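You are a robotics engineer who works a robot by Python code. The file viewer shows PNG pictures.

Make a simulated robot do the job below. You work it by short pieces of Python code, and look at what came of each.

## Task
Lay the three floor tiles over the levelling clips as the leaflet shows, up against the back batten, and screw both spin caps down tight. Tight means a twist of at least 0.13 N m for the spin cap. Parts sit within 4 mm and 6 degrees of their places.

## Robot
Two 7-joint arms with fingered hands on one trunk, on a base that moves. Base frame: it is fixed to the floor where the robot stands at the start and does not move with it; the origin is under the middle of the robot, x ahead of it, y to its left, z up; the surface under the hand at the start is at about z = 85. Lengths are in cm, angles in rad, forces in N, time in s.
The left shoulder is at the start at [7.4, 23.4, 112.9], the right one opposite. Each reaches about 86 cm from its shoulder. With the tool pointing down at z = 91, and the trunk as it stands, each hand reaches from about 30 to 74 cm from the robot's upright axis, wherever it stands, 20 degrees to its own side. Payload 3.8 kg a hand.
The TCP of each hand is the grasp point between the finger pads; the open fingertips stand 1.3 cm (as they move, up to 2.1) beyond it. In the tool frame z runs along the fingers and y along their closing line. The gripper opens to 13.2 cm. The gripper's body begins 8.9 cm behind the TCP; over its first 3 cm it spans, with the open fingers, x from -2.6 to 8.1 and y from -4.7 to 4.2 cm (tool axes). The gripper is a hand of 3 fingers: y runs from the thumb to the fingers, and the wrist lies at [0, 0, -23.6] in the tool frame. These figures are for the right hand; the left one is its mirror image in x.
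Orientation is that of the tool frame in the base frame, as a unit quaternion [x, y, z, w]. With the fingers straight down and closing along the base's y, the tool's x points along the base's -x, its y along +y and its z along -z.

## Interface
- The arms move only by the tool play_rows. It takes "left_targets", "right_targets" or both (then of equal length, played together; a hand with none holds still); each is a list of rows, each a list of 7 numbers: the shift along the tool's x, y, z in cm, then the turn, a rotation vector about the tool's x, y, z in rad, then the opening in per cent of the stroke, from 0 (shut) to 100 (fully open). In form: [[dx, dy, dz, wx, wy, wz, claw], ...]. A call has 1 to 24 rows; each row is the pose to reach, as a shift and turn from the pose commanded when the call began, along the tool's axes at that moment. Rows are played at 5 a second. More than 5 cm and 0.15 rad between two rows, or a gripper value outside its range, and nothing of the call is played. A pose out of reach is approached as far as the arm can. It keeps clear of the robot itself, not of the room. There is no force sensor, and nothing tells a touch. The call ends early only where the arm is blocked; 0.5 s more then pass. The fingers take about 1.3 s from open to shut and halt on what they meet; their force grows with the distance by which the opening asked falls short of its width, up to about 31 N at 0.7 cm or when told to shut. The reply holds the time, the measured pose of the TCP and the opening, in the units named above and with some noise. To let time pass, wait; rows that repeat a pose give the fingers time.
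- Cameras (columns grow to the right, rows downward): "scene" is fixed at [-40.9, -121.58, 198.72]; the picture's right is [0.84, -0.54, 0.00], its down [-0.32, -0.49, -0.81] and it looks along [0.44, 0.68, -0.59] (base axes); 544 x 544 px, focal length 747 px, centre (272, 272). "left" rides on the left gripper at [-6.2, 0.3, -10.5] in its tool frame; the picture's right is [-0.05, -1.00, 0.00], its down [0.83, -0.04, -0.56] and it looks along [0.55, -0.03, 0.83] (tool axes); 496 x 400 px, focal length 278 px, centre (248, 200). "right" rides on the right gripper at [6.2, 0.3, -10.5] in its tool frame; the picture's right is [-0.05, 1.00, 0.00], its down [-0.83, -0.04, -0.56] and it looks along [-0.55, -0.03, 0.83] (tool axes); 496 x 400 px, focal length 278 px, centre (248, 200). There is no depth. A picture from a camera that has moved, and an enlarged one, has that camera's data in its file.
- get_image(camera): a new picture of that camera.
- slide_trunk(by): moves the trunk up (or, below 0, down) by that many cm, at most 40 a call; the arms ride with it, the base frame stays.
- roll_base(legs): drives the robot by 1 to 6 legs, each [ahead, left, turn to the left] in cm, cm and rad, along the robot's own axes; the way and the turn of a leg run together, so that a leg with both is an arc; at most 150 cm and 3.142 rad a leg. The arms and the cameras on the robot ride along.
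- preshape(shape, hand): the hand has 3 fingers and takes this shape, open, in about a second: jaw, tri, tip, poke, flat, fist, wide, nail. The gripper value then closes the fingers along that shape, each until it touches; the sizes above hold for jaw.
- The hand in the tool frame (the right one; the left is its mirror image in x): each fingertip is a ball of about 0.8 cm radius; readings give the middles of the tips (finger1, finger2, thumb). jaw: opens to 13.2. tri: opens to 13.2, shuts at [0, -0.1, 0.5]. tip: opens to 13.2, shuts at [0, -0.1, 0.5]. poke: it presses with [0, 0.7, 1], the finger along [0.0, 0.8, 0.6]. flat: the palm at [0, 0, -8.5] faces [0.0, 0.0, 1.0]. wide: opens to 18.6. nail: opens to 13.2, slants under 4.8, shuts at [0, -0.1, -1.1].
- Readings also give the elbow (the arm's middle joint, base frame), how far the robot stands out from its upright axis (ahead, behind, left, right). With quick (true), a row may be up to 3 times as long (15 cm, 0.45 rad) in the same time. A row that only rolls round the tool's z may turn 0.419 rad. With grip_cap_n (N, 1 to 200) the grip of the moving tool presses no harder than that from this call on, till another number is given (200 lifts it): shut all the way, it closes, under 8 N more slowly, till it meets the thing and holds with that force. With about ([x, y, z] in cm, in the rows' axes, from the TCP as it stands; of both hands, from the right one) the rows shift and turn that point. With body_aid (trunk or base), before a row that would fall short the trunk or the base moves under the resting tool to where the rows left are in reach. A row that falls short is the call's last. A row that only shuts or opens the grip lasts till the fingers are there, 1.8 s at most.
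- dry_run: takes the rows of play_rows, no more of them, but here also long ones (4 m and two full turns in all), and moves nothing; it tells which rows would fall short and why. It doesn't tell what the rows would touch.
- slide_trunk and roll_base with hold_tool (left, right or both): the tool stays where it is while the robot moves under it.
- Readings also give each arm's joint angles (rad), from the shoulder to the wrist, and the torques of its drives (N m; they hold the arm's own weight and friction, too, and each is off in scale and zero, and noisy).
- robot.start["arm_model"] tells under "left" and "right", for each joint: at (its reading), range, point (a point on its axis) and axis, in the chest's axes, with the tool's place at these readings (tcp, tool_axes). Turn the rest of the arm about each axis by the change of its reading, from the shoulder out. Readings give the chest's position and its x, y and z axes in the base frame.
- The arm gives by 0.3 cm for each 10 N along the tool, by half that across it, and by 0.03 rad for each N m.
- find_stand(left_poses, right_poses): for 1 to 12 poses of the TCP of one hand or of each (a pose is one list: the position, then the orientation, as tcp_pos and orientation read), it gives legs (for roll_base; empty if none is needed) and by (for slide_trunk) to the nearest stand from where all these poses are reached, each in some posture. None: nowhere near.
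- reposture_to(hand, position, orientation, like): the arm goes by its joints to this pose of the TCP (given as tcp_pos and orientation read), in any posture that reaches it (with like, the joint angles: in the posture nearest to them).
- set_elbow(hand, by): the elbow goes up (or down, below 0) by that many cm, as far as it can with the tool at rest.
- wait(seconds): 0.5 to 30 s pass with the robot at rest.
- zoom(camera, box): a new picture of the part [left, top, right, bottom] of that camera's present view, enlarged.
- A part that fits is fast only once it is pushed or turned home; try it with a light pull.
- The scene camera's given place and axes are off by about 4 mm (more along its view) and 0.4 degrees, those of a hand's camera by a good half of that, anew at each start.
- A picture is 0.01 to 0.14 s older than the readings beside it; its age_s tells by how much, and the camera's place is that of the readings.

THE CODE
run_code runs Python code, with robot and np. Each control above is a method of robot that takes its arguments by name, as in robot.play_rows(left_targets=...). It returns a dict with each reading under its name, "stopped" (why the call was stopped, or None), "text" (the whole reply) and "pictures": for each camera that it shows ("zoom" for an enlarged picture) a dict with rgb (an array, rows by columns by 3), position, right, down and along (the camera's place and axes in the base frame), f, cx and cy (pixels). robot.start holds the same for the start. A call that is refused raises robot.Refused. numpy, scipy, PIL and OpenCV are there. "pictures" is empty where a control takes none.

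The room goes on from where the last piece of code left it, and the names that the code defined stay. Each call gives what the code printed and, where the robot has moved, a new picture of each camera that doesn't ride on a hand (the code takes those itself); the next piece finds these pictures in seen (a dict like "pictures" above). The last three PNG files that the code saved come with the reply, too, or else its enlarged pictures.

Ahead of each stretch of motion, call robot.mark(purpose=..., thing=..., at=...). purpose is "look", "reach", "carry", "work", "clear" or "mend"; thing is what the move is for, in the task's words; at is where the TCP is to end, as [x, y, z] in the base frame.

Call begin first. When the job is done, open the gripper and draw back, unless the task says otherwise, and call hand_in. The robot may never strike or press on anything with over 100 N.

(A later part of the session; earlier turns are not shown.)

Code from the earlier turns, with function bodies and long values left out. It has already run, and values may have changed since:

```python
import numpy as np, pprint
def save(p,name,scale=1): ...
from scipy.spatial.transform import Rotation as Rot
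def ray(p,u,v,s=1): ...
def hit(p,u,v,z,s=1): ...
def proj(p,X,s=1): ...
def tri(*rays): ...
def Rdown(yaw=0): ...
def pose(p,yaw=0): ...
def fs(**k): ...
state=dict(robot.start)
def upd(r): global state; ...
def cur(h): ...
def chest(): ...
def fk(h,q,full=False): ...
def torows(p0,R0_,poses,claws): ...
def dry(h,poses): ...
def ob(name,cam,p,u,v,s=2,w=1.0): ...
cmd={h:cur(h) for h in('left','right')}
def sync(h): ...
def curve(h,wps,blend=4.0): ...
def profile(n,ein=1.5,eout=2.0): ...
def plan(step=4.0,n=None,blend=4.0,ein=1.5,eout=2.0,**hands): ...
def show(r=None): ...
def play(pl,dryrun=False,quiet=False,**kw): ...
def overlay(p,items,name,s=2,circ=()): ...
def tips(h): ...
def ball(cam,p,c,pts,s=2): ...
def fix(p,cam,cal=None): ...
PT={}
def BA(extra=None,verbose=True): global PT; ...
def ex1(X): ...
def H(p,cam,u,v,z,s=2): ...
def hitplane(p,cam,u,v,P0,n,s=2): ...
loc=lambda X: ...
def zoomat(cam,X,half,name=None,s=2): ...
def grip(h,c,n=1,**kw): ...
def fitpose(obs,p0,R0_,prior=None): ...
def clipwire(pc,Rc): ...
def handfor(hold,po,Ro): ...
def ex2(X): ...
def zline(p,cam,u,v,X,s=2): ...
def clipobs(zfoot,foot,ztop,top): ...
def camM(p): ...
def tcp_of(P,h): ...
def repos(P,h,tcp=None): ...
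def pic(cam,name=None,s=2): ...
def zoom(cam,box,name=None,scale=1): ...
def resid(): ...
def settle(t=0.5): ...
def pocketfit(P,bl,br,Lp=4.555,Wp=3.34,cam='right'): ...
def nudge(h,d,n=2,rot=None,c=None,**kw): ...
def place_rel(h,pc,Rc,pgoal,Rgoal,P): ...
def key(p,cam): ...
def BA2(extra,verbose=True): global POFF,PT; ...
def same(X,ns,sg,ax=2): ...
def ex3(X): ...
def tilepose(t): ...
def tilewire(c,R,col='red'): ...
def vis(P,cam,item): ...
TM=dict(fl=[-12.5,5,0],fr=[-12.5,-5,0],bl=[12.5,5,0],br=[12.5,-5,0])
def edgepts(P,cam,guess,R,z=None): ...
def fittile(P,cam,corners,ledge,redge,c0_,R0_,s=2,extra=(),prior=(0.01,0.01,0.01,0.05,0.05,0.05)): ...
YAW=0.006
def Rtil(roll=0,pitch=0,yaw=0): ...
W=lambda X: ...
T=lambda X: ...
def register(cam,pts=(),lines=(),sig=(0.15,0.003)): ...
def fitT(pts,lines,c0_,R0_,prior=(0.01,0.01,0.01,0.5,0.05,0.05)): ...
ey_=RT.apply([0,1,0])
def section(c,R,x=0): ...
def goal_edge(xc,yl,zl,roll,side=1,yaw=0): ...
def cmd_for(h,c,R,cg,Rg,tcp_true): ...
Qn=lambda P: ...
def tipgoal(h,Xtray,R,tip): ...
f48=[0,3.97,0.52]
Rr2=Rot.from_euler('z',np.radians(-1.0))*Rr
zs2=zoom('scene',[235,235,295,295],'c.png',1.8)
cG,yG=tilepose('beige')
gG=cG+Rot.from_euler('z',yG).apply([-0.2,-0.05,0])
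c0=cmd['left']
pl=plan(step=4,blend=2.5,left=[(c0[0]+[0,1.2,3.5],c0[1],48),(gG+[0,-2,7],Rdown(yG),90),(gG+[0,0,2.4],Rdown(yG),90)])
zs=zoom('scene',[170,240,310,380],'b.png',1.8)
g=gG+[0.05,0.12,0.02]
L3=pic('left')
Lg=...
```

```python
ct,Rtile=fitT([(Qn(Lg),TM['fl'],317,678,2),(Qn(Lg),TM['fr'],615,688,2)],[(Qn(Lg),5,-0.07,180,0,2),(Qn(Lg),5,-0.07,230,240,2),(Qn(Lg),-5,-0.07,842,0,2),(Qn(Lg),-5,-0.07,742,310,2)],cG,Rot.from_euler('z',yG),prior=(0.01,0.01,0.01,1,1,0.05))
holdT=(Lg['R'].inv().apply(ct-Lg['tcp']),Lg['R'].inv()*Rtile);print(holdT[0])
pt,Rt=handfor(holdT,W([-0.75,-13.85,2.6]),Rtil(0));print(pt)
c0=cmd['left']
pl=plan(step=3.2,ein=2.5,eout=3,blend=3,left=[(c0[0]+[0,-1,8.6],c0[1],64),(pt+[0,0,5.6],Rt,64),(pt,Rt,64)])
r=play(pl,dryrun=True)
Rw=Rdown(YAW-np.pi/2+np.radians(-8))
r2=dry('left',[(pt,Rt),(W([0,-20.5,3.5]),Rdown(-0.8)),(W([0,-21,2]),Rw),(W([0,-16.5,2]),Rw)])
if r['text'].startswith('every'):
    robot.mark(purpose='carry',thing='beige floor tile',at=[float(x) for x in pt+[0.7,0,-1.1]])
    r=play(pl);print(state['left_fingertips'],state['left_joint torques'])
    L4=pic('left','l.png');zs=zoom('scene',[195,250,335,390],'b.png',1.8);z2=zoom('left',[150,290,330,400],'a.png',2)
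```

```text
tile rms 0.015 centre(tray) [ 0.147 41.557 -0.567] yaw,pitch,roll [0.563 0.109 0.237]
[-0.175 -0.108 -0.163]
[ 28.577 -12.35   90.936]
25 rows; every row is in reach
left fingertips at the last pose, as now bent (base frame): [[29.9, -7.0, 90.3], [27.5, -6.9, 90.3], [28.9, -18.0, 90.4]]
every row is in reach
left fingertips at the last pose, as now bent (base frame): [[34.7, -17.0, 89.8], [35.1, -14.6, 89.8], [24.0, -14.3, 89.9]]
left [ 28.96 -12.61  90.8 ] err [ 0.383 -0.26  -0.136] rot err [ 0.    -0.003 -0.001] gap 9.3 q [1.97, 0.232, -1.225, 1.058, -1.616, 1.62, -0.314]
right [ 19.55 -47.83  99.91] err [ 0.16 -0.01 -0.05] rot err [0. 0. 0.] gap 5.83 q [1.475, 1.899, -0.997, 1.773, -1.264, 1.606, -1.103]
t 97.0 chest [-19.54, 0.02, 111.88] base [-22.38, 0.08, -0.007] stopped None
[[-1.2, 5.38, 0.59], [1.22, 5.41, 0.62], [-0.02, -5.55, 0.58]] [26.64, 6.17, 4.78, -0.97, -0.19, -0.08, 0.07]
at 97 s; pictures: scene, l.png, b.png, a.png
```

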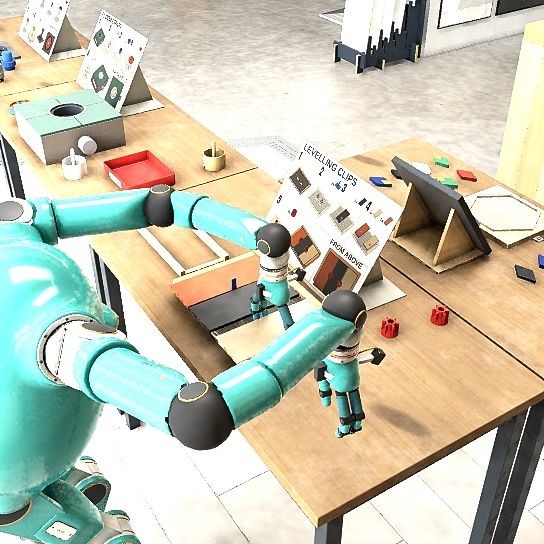

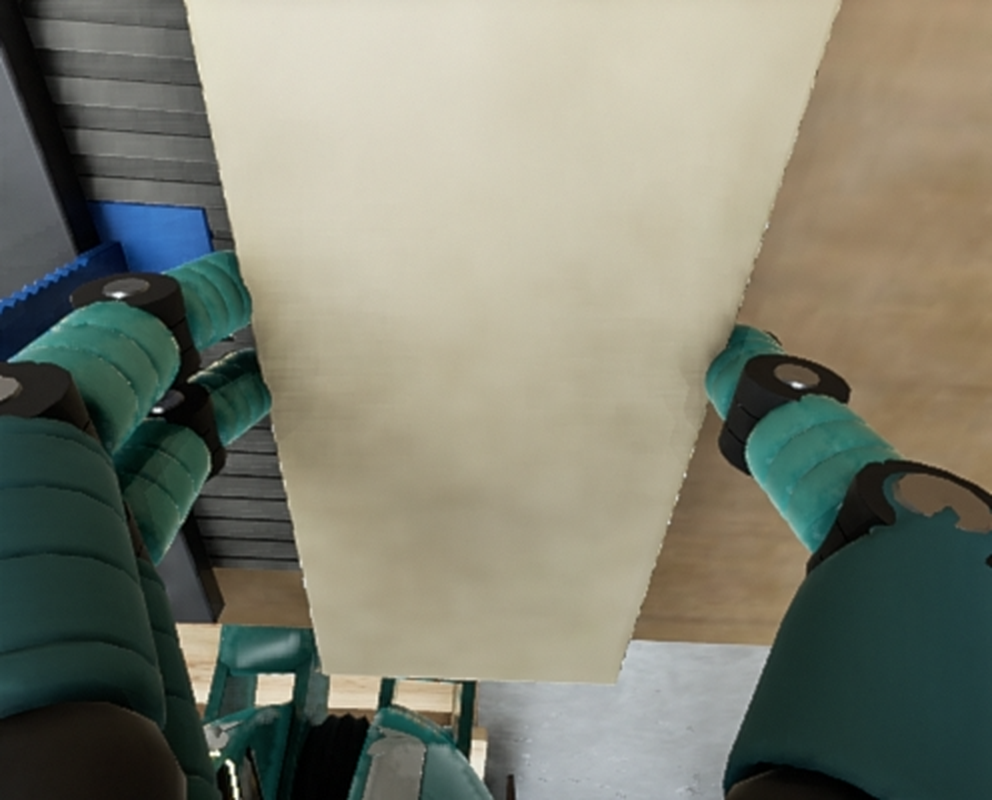

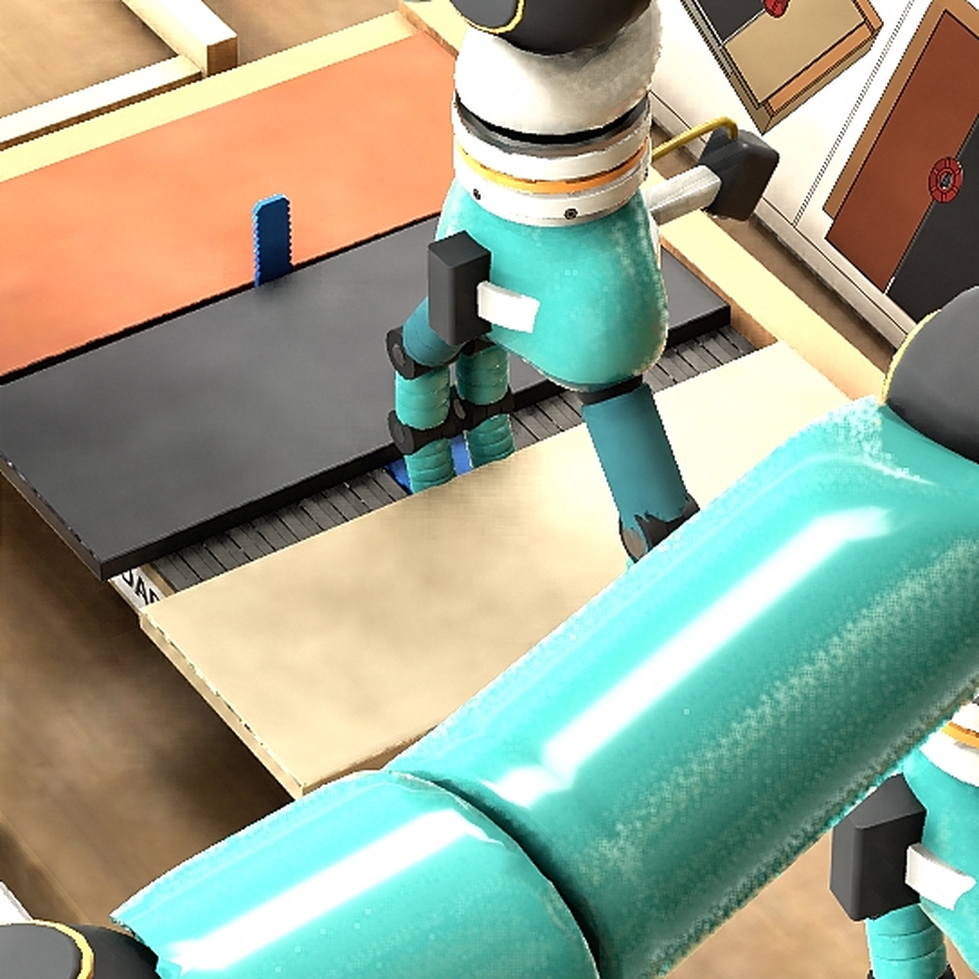

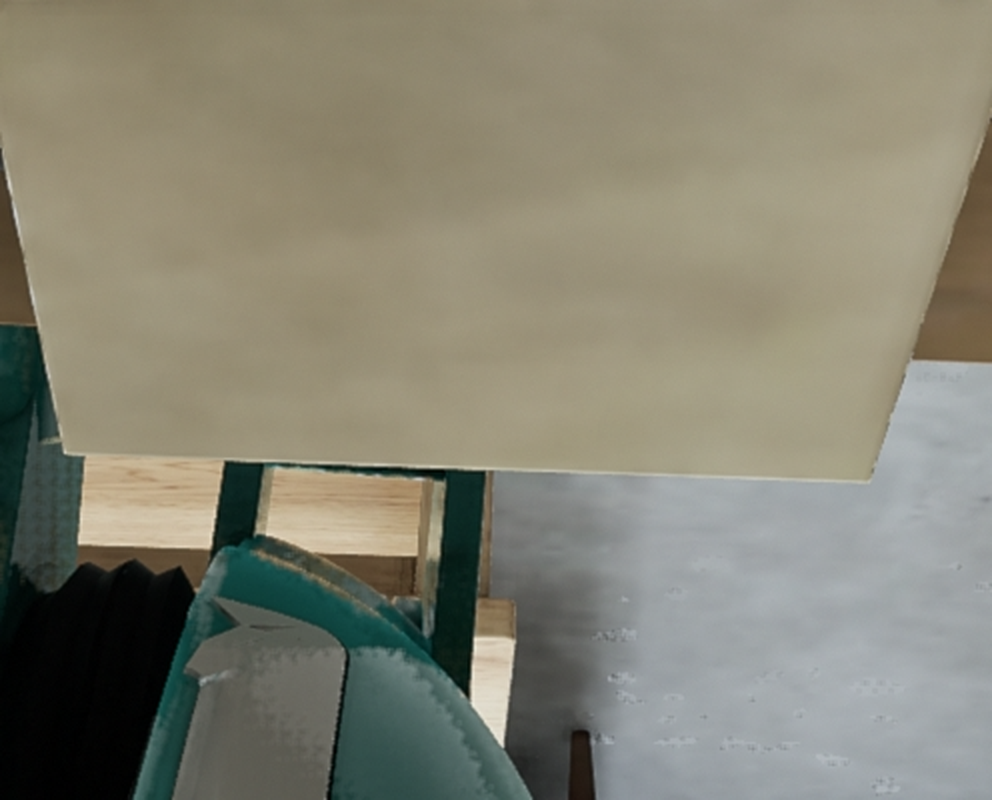

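```python
Q,xr=register('left',[(L4,PT['p2_br'],206,208)],[(L4,W([-10.45,0,0]),ey_,260,569)],sig=(0.12,0.001))
S=fix(zs,'scene')
LE=[(Q(L4),5,-0.07,185,0,2),(Q(L4),5,-0.07,235,245,2),(Q(L4),-5,-0.07,842,0,2),(Q(L4),-5,-0.07,741,305,2)];CO=[(Q(z2),TM['fl'],64,454,2),(Q(z2),TM['fr'],871,482,2)]
ct,Rtile=fitT(CO,LE,W([-0.7,-13.8,2.5]),Rtil(0))
print([ (proj(S,ct+Rtile.apply(TM[k]),1.8)) for k in('fl','fr','bl')],'seen (138,612) (303,785) (783,343)')
ct2,Rt2=fitT(CO+[(S,TM[k],*q,1.8) for k,q in dict(fl=(138,612),fr=(303,785),bl=(783,343)).items()],LE,W([-0.7,-13.8,2.5]),Rtil(0),prior=(0.01,0.01,0.01,0.05,0.05,0.05))
print('tips',np.array([T(x+xr[:3]) for x in tips('left')]),L4['raw']-L4['position'])
```

```text
register [-0.01   0.235 -0.08 ] [ 0.009 -0.013 -0.004] res [-0.006  0.006  0.009]
tile rms 0.003 centre(tray) [ -0.589 -13.918   2.241] yaw,pitch,roll [ 0.384 -0.65   0.023]
[array([139.122, 607.571]), array([301.422, 787.658]), array([783.956, 337.583])] seen (138,612) (303,785) (783,343)
tile rms 0.019 centre(tray) [ -0.604 -13.915   2.223] yaw,pitch,roll [ 0.403 -0.598 -0.091]
tips [[  0.597  -8.381   1.626]
 [ -1.823  -8.375   1.581]
 [ -0.474 -19.322   1.651]] [ 0.02   0.333 -0.188]
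at 97 s; pictures: none, as the robot has not moved
```

```python
tcp_true=L4['tcp']+xr[:3];Rg=Rtil(0)
ws=[cmd_for('left',ct2,Rt2,W(c),Rg,tcp_true)+(64,) for c in[(-0.5,-13.85,1.7),(-0.25,-13.82,1.5),(0.05,-13.8,1.42)]]
r=play(plan(n=5,blend=0.3,left=ws));print(state['left_fingertips'],state['left_joint torques']);print(np.array([T(x) for x in tips('left')]))
L4=pic('left');zs=zoom('scene',[195,250,335,390],'a.png',1.8)
Q,xr=register('left',[],[(L4,W([-10.45,0,0]),ey_,260,600)],sig=(0.12,0.001)) if False else (Qn,np.zeros(6))
S=fix(zs,'scene');save(L4,'l.png',2);zs2=zoom('scene',[275,275,325,325],'c.png',1.8)
```

```text
left [ 29.36 -12.27  89.94] err [ 0.129 -0.039 -0.193] rot err [-0.001  0.001  0.002] gap 9.3 q [1.962, 0.218, -1.229, 1.011, -1.613, 1.616, -0.356]
right [ 19.55 -47.82  99.91] err [ 0.16  0.   -0.05] rot err [0. 0. 0.] gap 5.83 q [1.475, 1.899, -0.997, 1.773, -1.264, 1.606, -1.103]
t 98.2 chest [-19.55, 0.02, 111.88] base [-22.38, 0.08, -0.007] stopped None
[[-1.2, 5.38, 0.59], [1.22, 5.41, 0.62], [-0.02, -5.55, 0.58]] [27.05, 6.38, 4.81, -1.31, -0.11, -0.01, 0.03]
[[  1.021  -8.283   0.83 ]
 [ -1.399  -8.268   0.819]
 [ -0.093 -19.22    0.871]]
at 98 s; pictures: scene, a.png, l.png, c.png
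```

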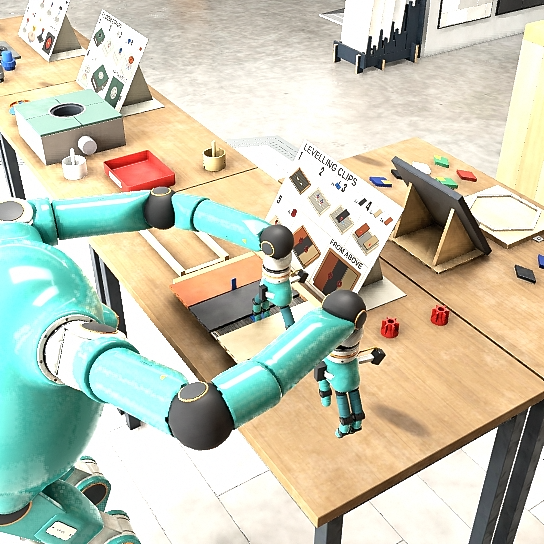

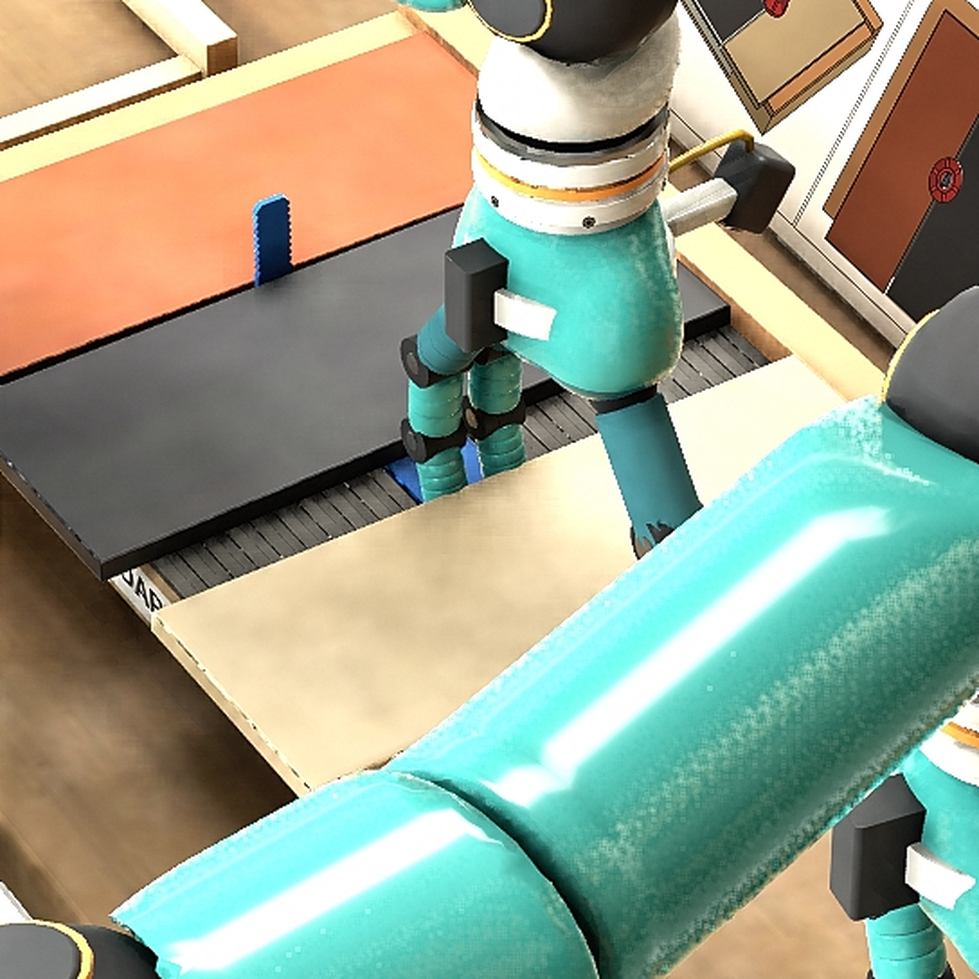

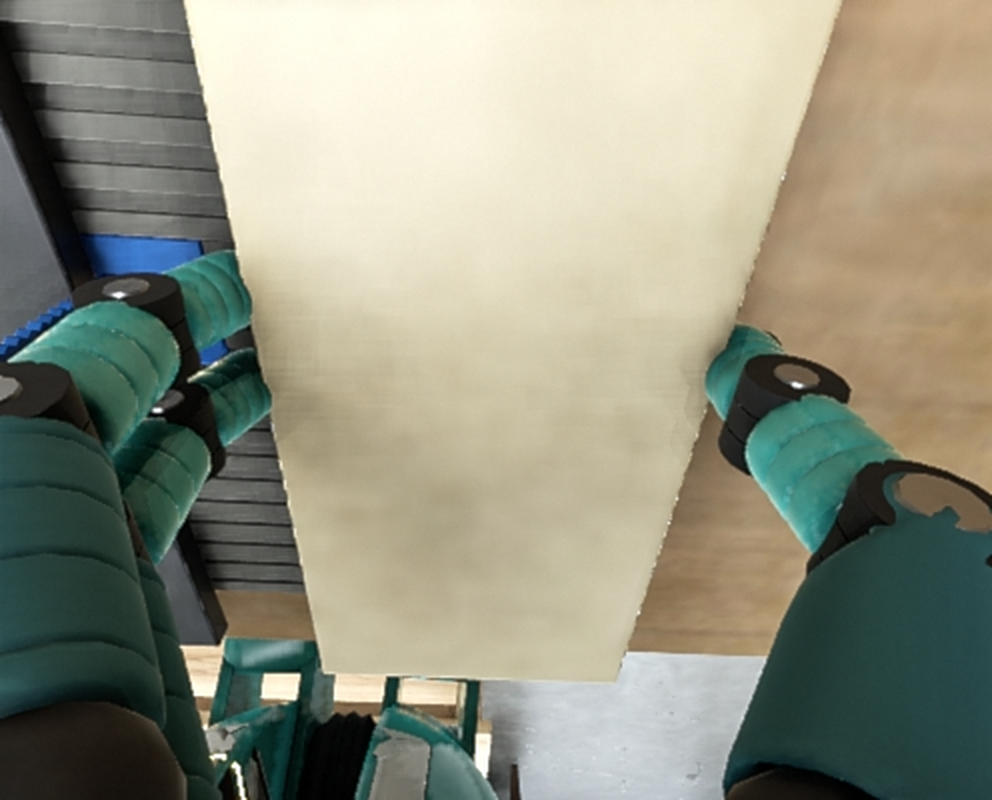

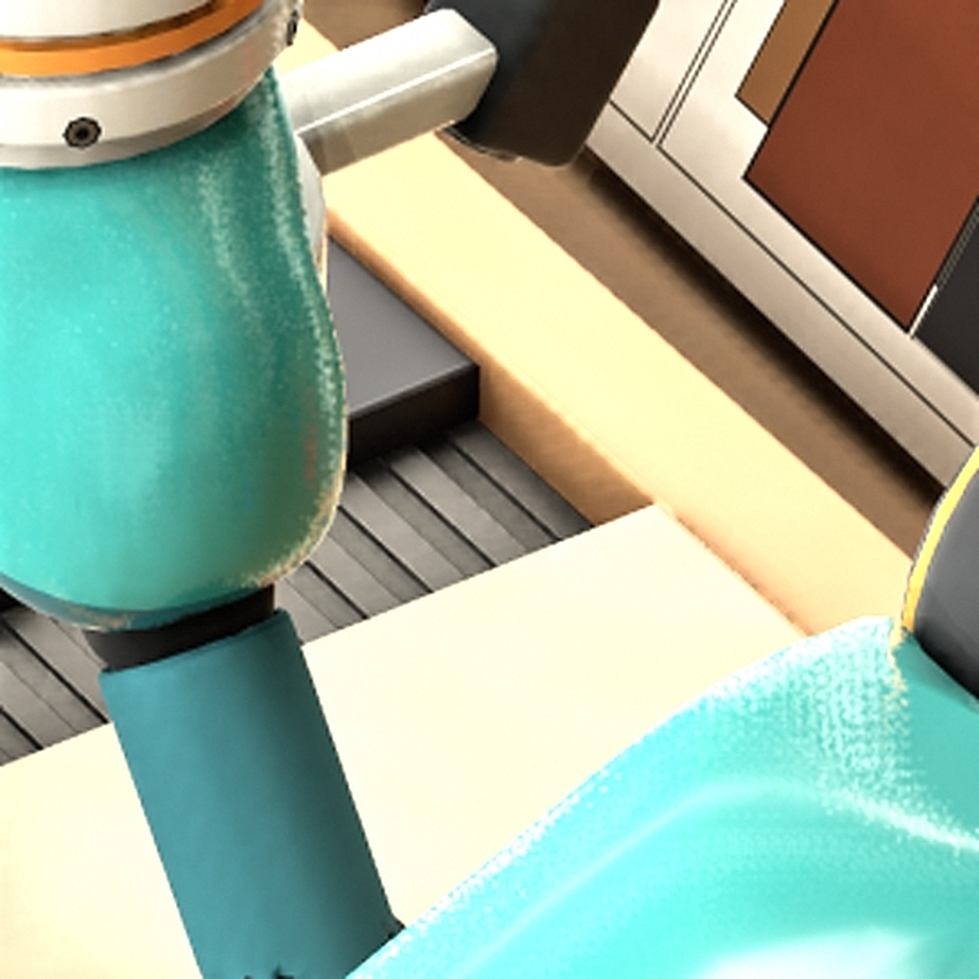

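```python
Q,xr=register('left',[(L4,PT['p2_br'],202,241)],[(L4,W([-10.45,0,0]),ey_,260,591)],sig=(0.12,0.001))
z2=zoom('left',[150,290,330,400],'a.png',2)
LE=[(Q(L4),5,-0.07,185,0,2),(Q(L4),5,-0.07,235,245,2),(Q(L4),-5,-0.07,842,0,2),(Q(L4),-5,-0.07,741,305,2)];CO=[(Q(L4),TM['fl'],323,672,2),(Q(L4),TM['fr'],618,682,2)]
ct2,Rt2=fitT(CO+[(S,TM['fl'],152,614,1.8),(fix(zs2,'scene'),TM['bl'],657,504,1.8)],LE,W([-0.1,-13.8,1.5]),Rtil(0),prior=(0.01,0.01,0.01,0.05,0.05,0.05))
print([T(ct2+Rt2.apply(TM[k])) for k in TM])
print(T(H(zs2,'scene',657,504,89.93,1.8)),T(H(zs2,'scene',480,366,89.3,1.8)))
```

```text
register [0.071 0.037 0.08 ] [ 0.004  0.004 -0.002] res [-0.001 -0.004 -0.004]
tile rms 0.022 centre(tray) [ -0.009 -13.782   1.526] yaw,pitch,roll [ 0.091  0.269 -0.073]
[array([-12.517,  -8.802,   1.579]), array([-12.501, -18.802,   1.591]), array([12.482, -8.762,  1.461]), array([ 12.498, -18.762,   1.474])]
[12.349 -8.806  1.43 ] [12.582 -4.692  0.8  ]
at 98 s; pictures: a.png
```

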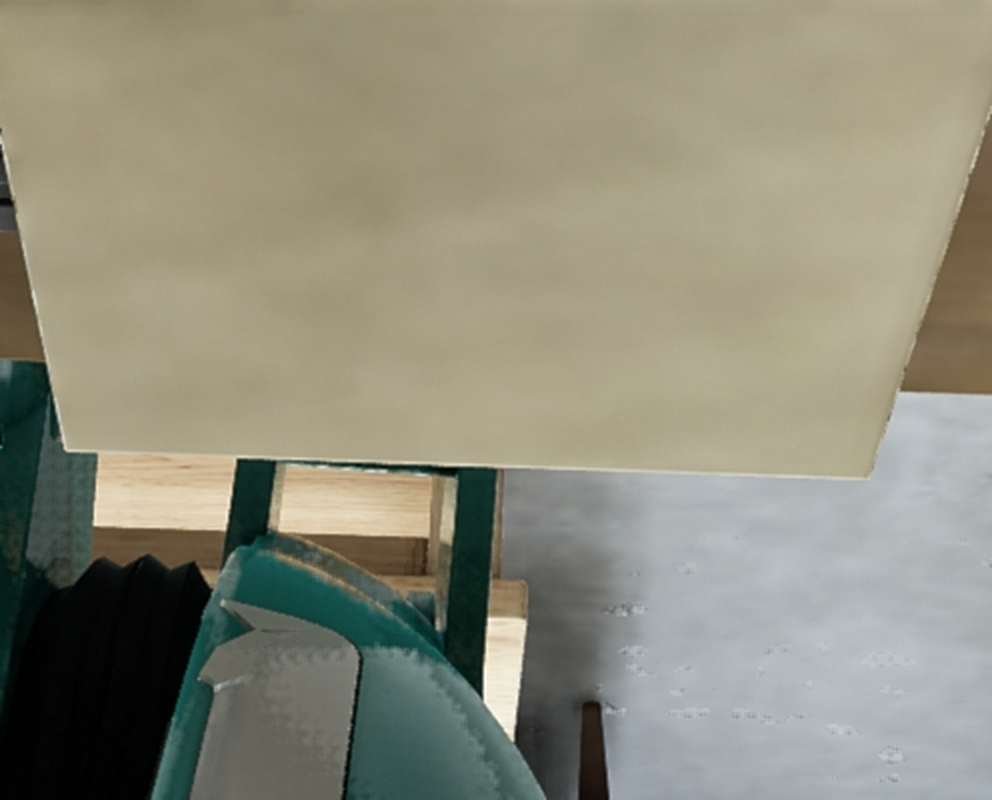

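```python
r=nudge('left',[0.18,0,-0.06],n=2,quiet=True);print(state['left_joint torques'])
c0=cmd['left']
r=play({'left':[(c0[0],c0[1],74),(c0[0],c0[1],83)]});print(state['left_fingertips'],state['left_joint torques']);print(np.array([T(x) for x in tips('left')]))
L4=pic('left','l.png');zs=zoom('scene',[195,250,335,390],'a.png',1.8);zs2=zoom('scene',[275,275,325,325],'c.png',1.8)
```

```text
[27.27, 7.01, 4.48, -0.75, -0.31, -0.1, 0.07]
left [ 29.51 -12.21  89.95] err [ 0.099  0.021 -0.123] rot err [-0.001  0.001  0.002] gap 10.91 q [1.962, 0.216, -1.23, 1.0, -1.613, 1.614, -0.365]
right [ 19.52 -47.82  99.91] err [ 0.13  0.   -0.05] rot err [0. 0. 0.] gap 5.83 q [1.475, 1.899, -0.997, 1.773, -1.264, 1.606, -1.103]
t 100.2 chest [-19.58, 0.02, 111.89] base [-22.38, 0.08, -0.007] stopped None
[[-1.15, 6.32, 0.51], [1.21, 6.24, 0.51], [-0.05, -6.44, 0.46]] [24.61, 5.35, 4.03, -1.0, -0.09, 0.04, 0.06]
[[  1.116  -7.285   0.918]
 [ -1.243  -7.379   0.938]
 [  0.093 -20.051   1.002]]
at 100 s; pictures: scene, l.png, a.png, c.png
```

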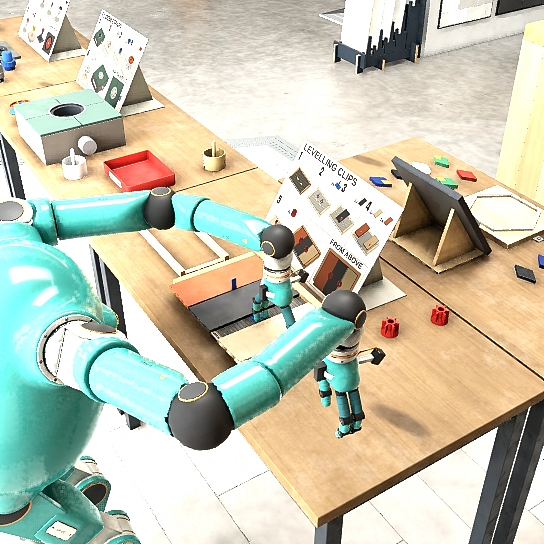

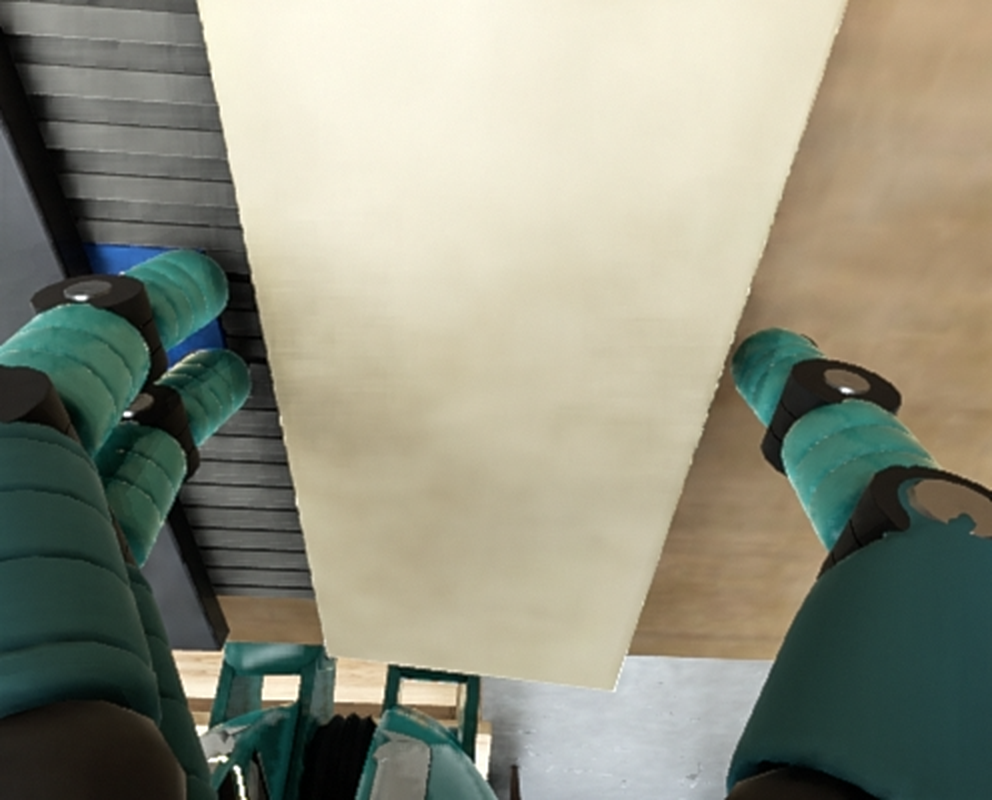

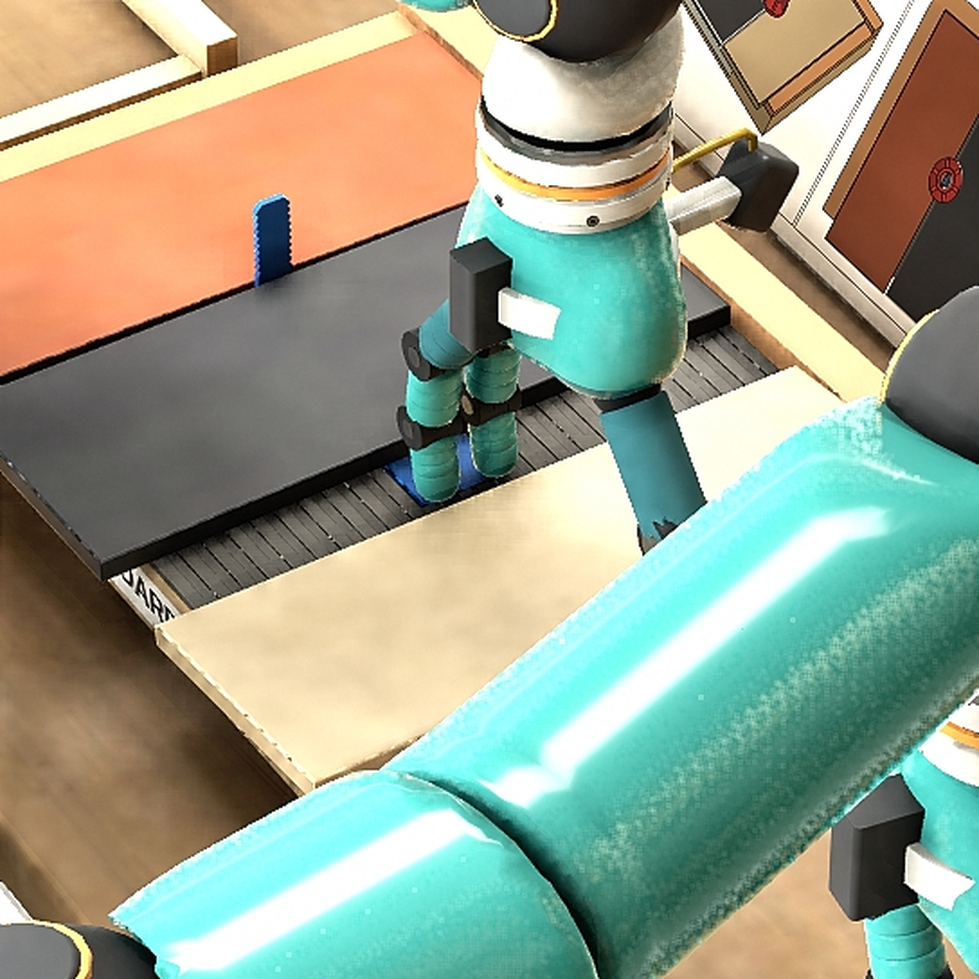

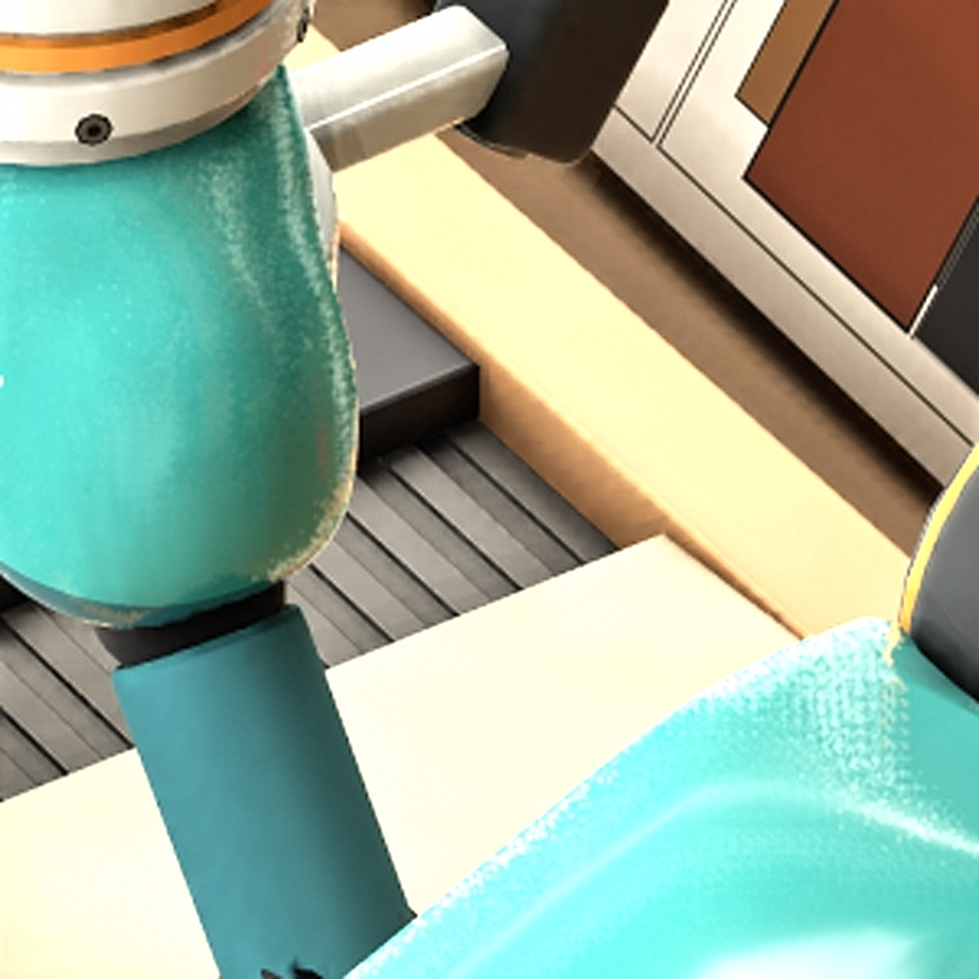

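```python
show()
```

```text
left [ 29.51 -12.21  89.95] err [ 0.099  0.021 -0.123] rot err [-0.001  0.001  0.002] gap 10.91 q [1.962, 0.216, -1.23, 1.0, -1.613, 1.614, -0.365]
right [ 19.52 -47.82  99.91] err [ 0.13  0.   -0.05] rot err [0. 0. 0.] gap 5.83 q [1.475, 1.899, -0.997, 1.773, -1.264, 1.606, -1.103]
t 100.2 chest [-19.58, 0.02, 111.89] base [-22.38, 0.08, -0.007] stopped None
at 100 s; pictures: none, as the robot has not moved
```

```python
print(state.keys())
print(T(tips('left')), state['left_fingertips'])
pL=pic('left','L.png',2)
pS=pic('scene','S.png',2)
pR=pic('right','R.png',2)
```

```text
dict_keys(['stopped', 'text', 'time', 'left_tcp_pos', 'left_orientation', 'left_finger_gap', 'left_shape', 'left_fingertips', 'left_joint angles', 'left_joint torques', 'left_elbow', 'right_tcp_pos', 'right_orientation', 'right_finger_gap', 'right_shape', 'right_fingertips', 'right_joint angles', 'right_joint torques', 'right_elbow', 'trunk travel left (down, up)', 'robot x, y, heading', 'stands out', 'chest position', 'chest axes', 'pictures', 'arm_model', "left joints allow a turn about the tool's z of", "right joints allow a turn about the tool's z of"])
[[  1.116  -7.285   0.918]
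 [ -1.243  -7.379   0.938]
 [  0.093 -20.051   1.002]] [[-1.15, 6.32, 0.51], [1.21, 6.24, 0.51], [-0.05, -6.44, 0.46]]
at 100 s; pictures: L.png, S.png, R.png
```

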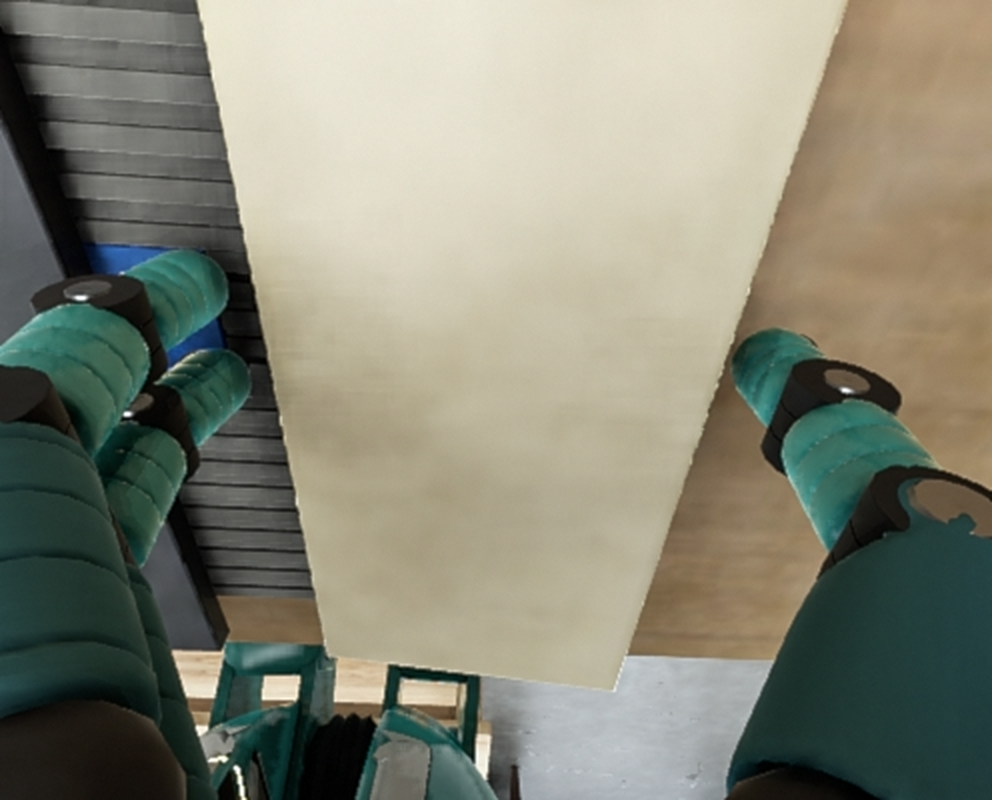

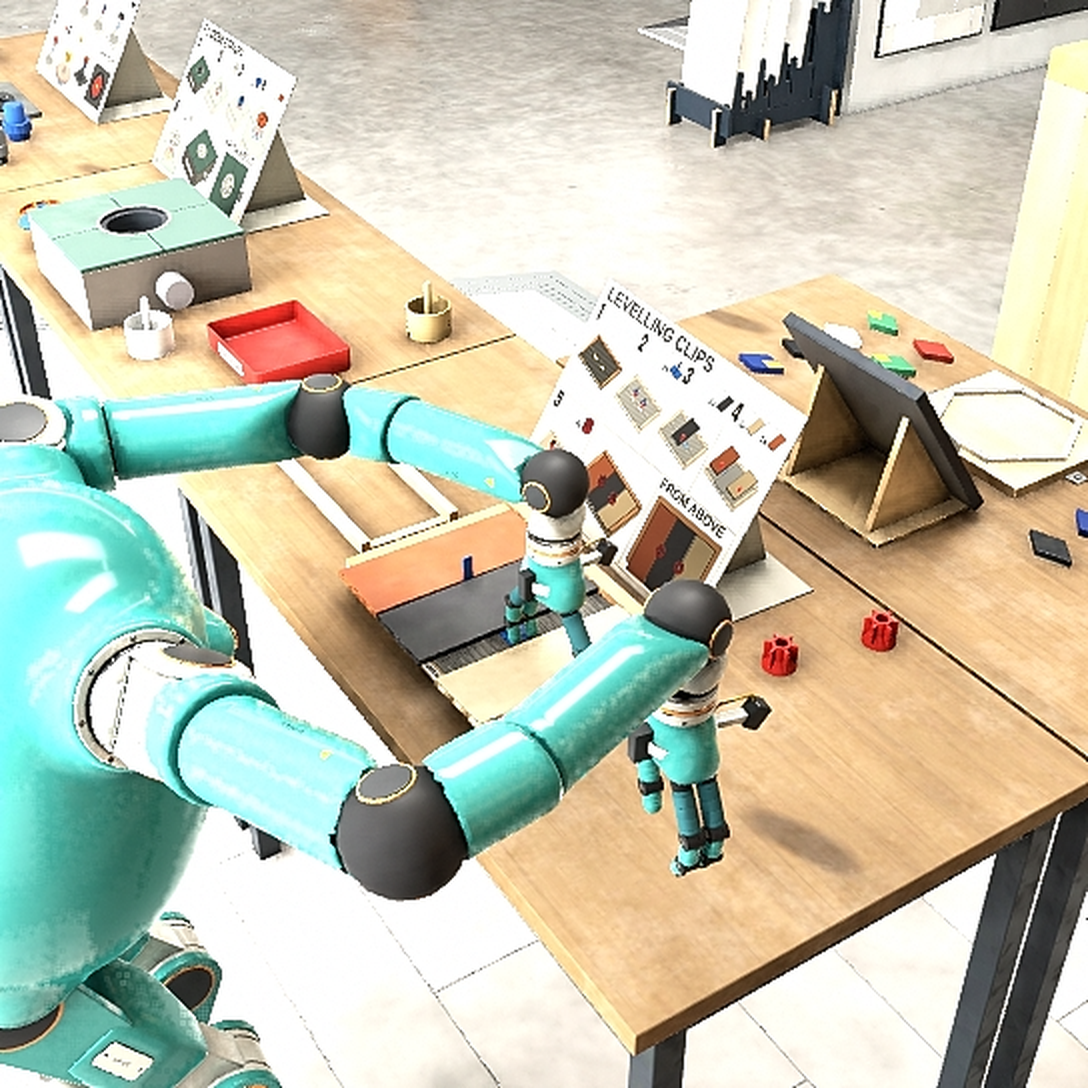

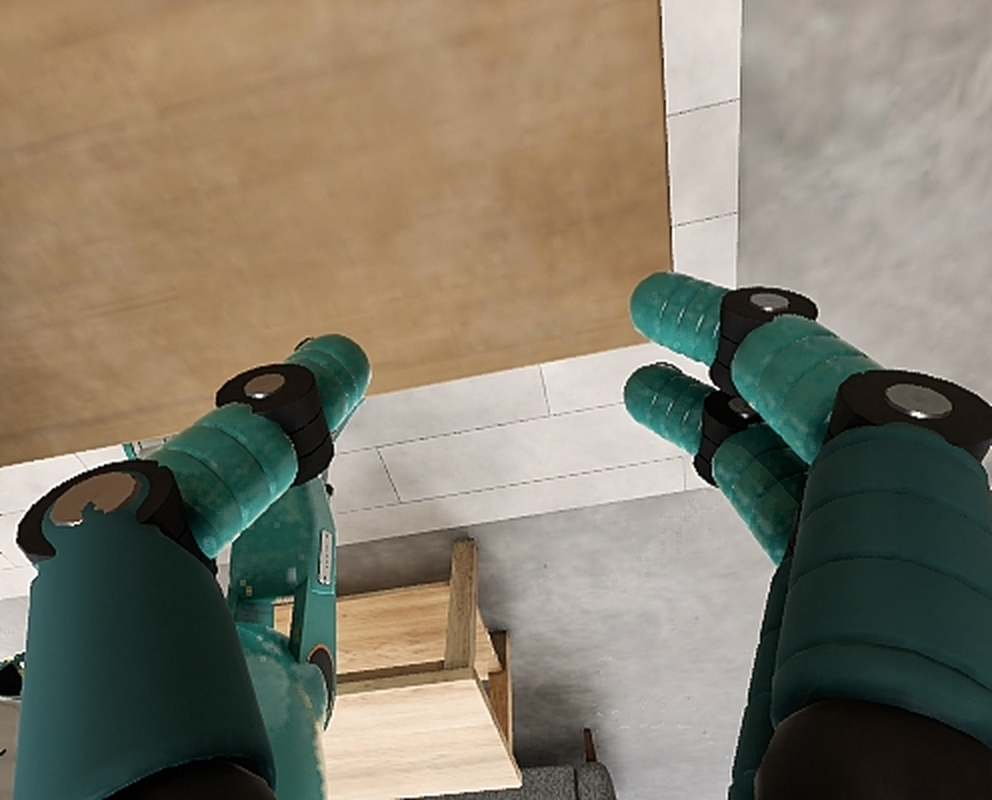

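```python
print(state['right_fingertips'],state["left joints allow a turn about the tool's z of"],state["right joints allow a turn about the tool's z of"], state['stands out'], state['trunk travel left (down, up)'])
q=lambda R:list(R.as_quat())
poses=[[54.58,-22.5,87.8]+q(Rdown(np.radians(150))),[67.49,-25.35,87.8]+q(Rdown(np.radians(150))),[29.45,6.56,92]+q(Rdown(np.radians(128))),[29.5,-3.76,92]+q(Rdown(np.radians(128)))]
print(robot.find_stand(right_poses=[[float(x) for x in p] for p in poses])['text'])
g=5.4
yawp=np.pi-np.arctan(2*g/1.2)+0.006
Rp=Rdown(yawp);print(np.degrees(yawp))
mid=np.array([-0.6,0,0.5])
pA=tipgoal('right',[0,-20.6,1.5],Rp,mid)
pl=plan(step=4.0,left=[(cmd['left'][0]+[0,0,7.5],None,83),(np.array([22,10,100.]),Rdown(np.radians(35)),55),(np.array([18,32,98.]),Rdown(np.radians(75)),40)],
        right=[(np.array([24,-37,99.]),Rdown(np.radians(135)),60),(pA+[0,-2.5,4],Rp,70),(pA,Rp,70)])
play(pl,dryrun=True)
for a,b in zip(pl['left'],pl['right']): print(a[0],b[0],round(np.linalg.norm((a[0]-b[0])[:2]),1))
```

```text
[[1.18, 3.7, 0.49], [-1.2, 3.67, 0.55], [-0.04, -3.79, 0.37]] [2.618, -3.316] [4.014, -1.745] [60.7, 28.0, 31.1, 61.2] [-41.5, 6.6]
legs: [[22.5, -7.5, 0.0], [0.0, 0.0, 0.262]]
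by: 0.0
96.6839664229884
16 rows; every row is in reach
left fingertips at the last pose, as now bent (base frame): [[12.4, 34.7, 97.5], [11.9, 32.4, 97.5], [24.4, 30.3, 97.6]]
right fingertips at the last pose, as now bent (base frame): [[26.1, -21.5, 89.9], [25.9, -19.1, 89.8], [33.5, -19.4, 90.0]]
[ 29.411 -12.231  91.317] [ 19.639 -47.236  99.908] 36.3
[ 29.379 -12.136  94.96 ] [ 20.385 -45.484  99.753] 34.5
[ 28.895 -10.683  97.312] [ 21.132 -43.732  99.597] 33.9
[27.855 -7.566 98.082] [ 21.878 -41.98   99.442] 34.9
[26.681 -4.043 98.467] [ 22.625 -40.228  99.286] 36.4
[25.507 -0.52  98.851] [ 23.376 -38.455  99.108] 38.0
[24.333  3.002 99.236] [ 24.161 -36.528  98.758] 39.5
[23.159  6.525 99.619] [ 24.985 -34.42   98.209] 41.0
[22.124 10.085 99.808] [ 25.834 -32.196  97.53 ] 42.4
[21.326 13.708 99.662] [ 26.684 -29.97   96.849] 44.0
[20.661 17.367 99.33 ] [ 27.534 -27.743  96.167] 45.6
[19.995 21.025 98.998] [ 28.384 -25.517  95.486] 47.3
[19.33  24.683 98.665] [ 29.204 -23.312  94.738] 49.0
[18.665 28.342 98.333] [ 29.6   -21.415  93.045] 50.9
[18.166 31.085 98.083] [ 29.613 -20.198  91.144] 52.5
[18. 32. 98.] [ 29.613 -19.796  90.5  ] 53.1
at 100 s; pictures: scene
```

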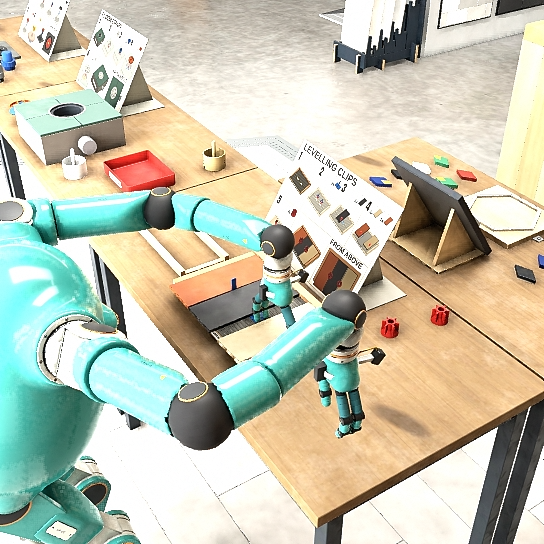

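```python
robot.mark(purpose="reach",thing="beige tile's outer edge",at=[float(x) for x in pA])
r=play(pl,grip_cap_n=200)
print(T(tips('right')))
pR=pic('right','R.png',2); pL=pic('left','L.png',2)
```

```text
left [18.32 31.93 98.22] err [ 0.32 -0.07  0.22] rot err [0.002 0.004 0.001] gap 5.29 q [1.609, 1.676, -0.988, 2.114, -1.293, 1.623, 0.611]
right [ 29.59 -20.01  90.47] err [-0.023 -0.214 -0.03 ] rot err [-0.003  0.003  0.002] gap 9.17 q [1.649, 1.103, -1.101, 1.726, -1.567, 1.628, 0.869]
t 103.9 chest [-19.58, 0.02, 111.88] base [-22.38, 0.08, -0.007] stopped None
[[ -5.225 -23.176   1.379]
 [ -5.498 -20.852   1.433]
 [  5.52  -20.741   1.533]]
at 104 s; pictures: scene, R.png, L.png
```

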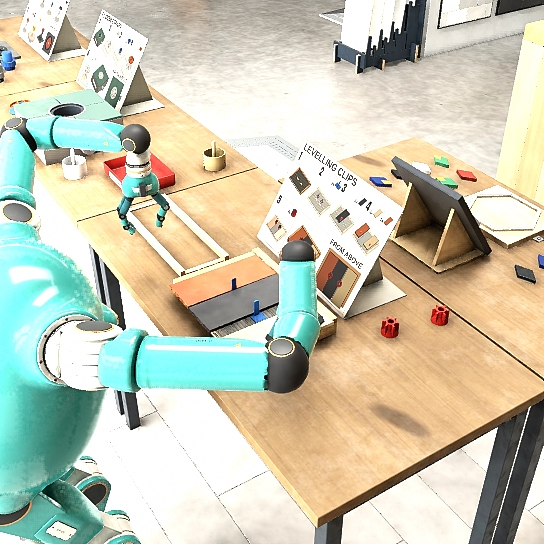

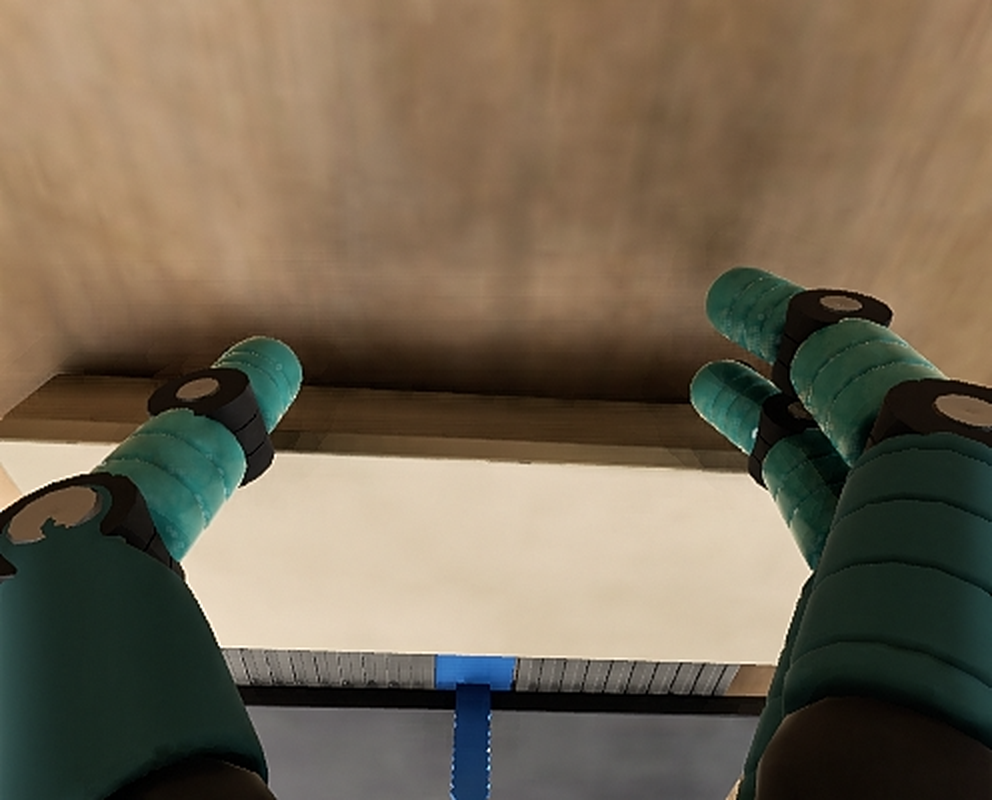

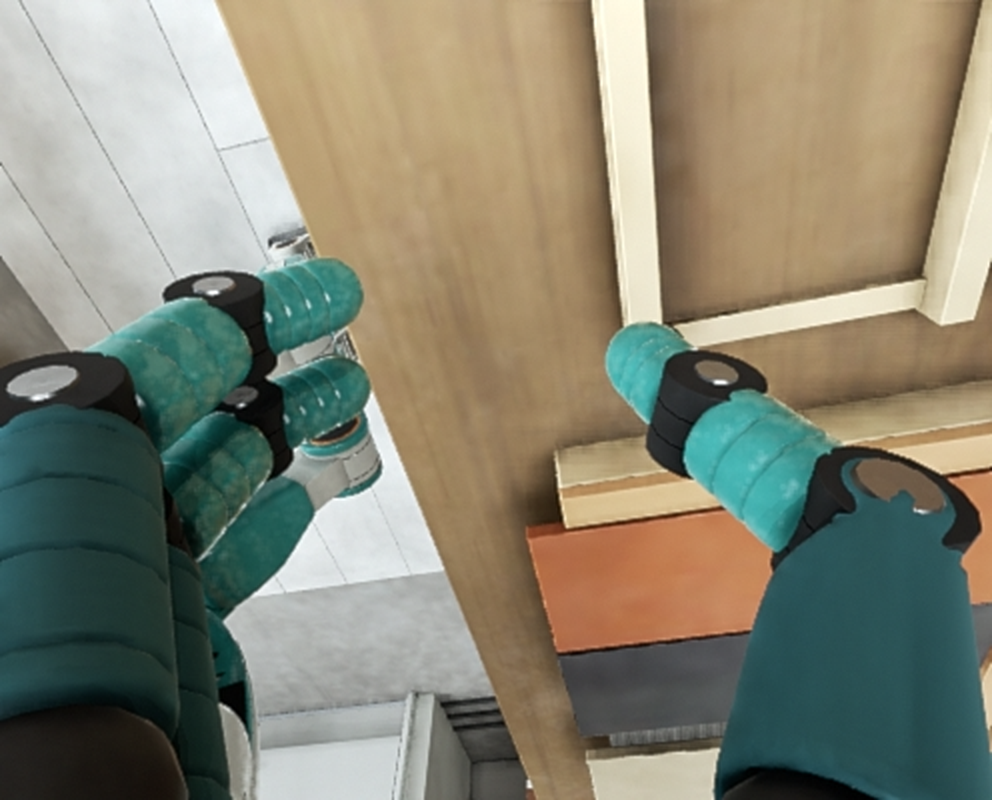

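```python
F=fix(pR,'right')
L=lambda a,b:[W(a),W(b)]
items=[(L([-12.5,-18.75,1.68],[12.5,-18.75,1.68]),'red'),(L([-12.5,-18.68,0.88],[12.5,-18.68,0.88]),'orange'),(L([-12.5,-8.75,0.8],[12.5,-8.75,0.8]),'red'),
(L([-10.45,-17.3,0.58],[12.5,-17.3,0.58]),'blue'),(L([-12.5,-5.24,0.8],[12.5,-4.76,0.8]),'yellow'),(L([-0.7,-5.29,0],[-0.7,-5.29,4]),'cyan'),(L([0.7,-5.29,0],[0.7,-5.29,4]),'cyan')]
overlay(F,items,'o.png',2,[(t,0.78,'white') for t in tips('right')])
for (u,v,z) in [(300,453,1.68),(700,468,1.68),(250,648,0.8),(750,664,0.8),(260,707,0.8),(750,716,0.8),(455,684,0),(490,684,0)]:
    print(T(H(pR,'right',u,v,88.5+z)))
```

```text
[  4.931 -18.523   1.68 ]
[ -5.326 -18.655   1.68 ]
[ 8.306 -8.473  0.8  ]
[-10.227  -8.564   0.8  ]
[ 8.645 -4.364  0.8  ]
[-11.417  -4.858   0.8  ]
[ 0.815 -5.104  0.   ]
[-0.634 -5.191  0.   ]
at 104 s; pictures: o.png
```

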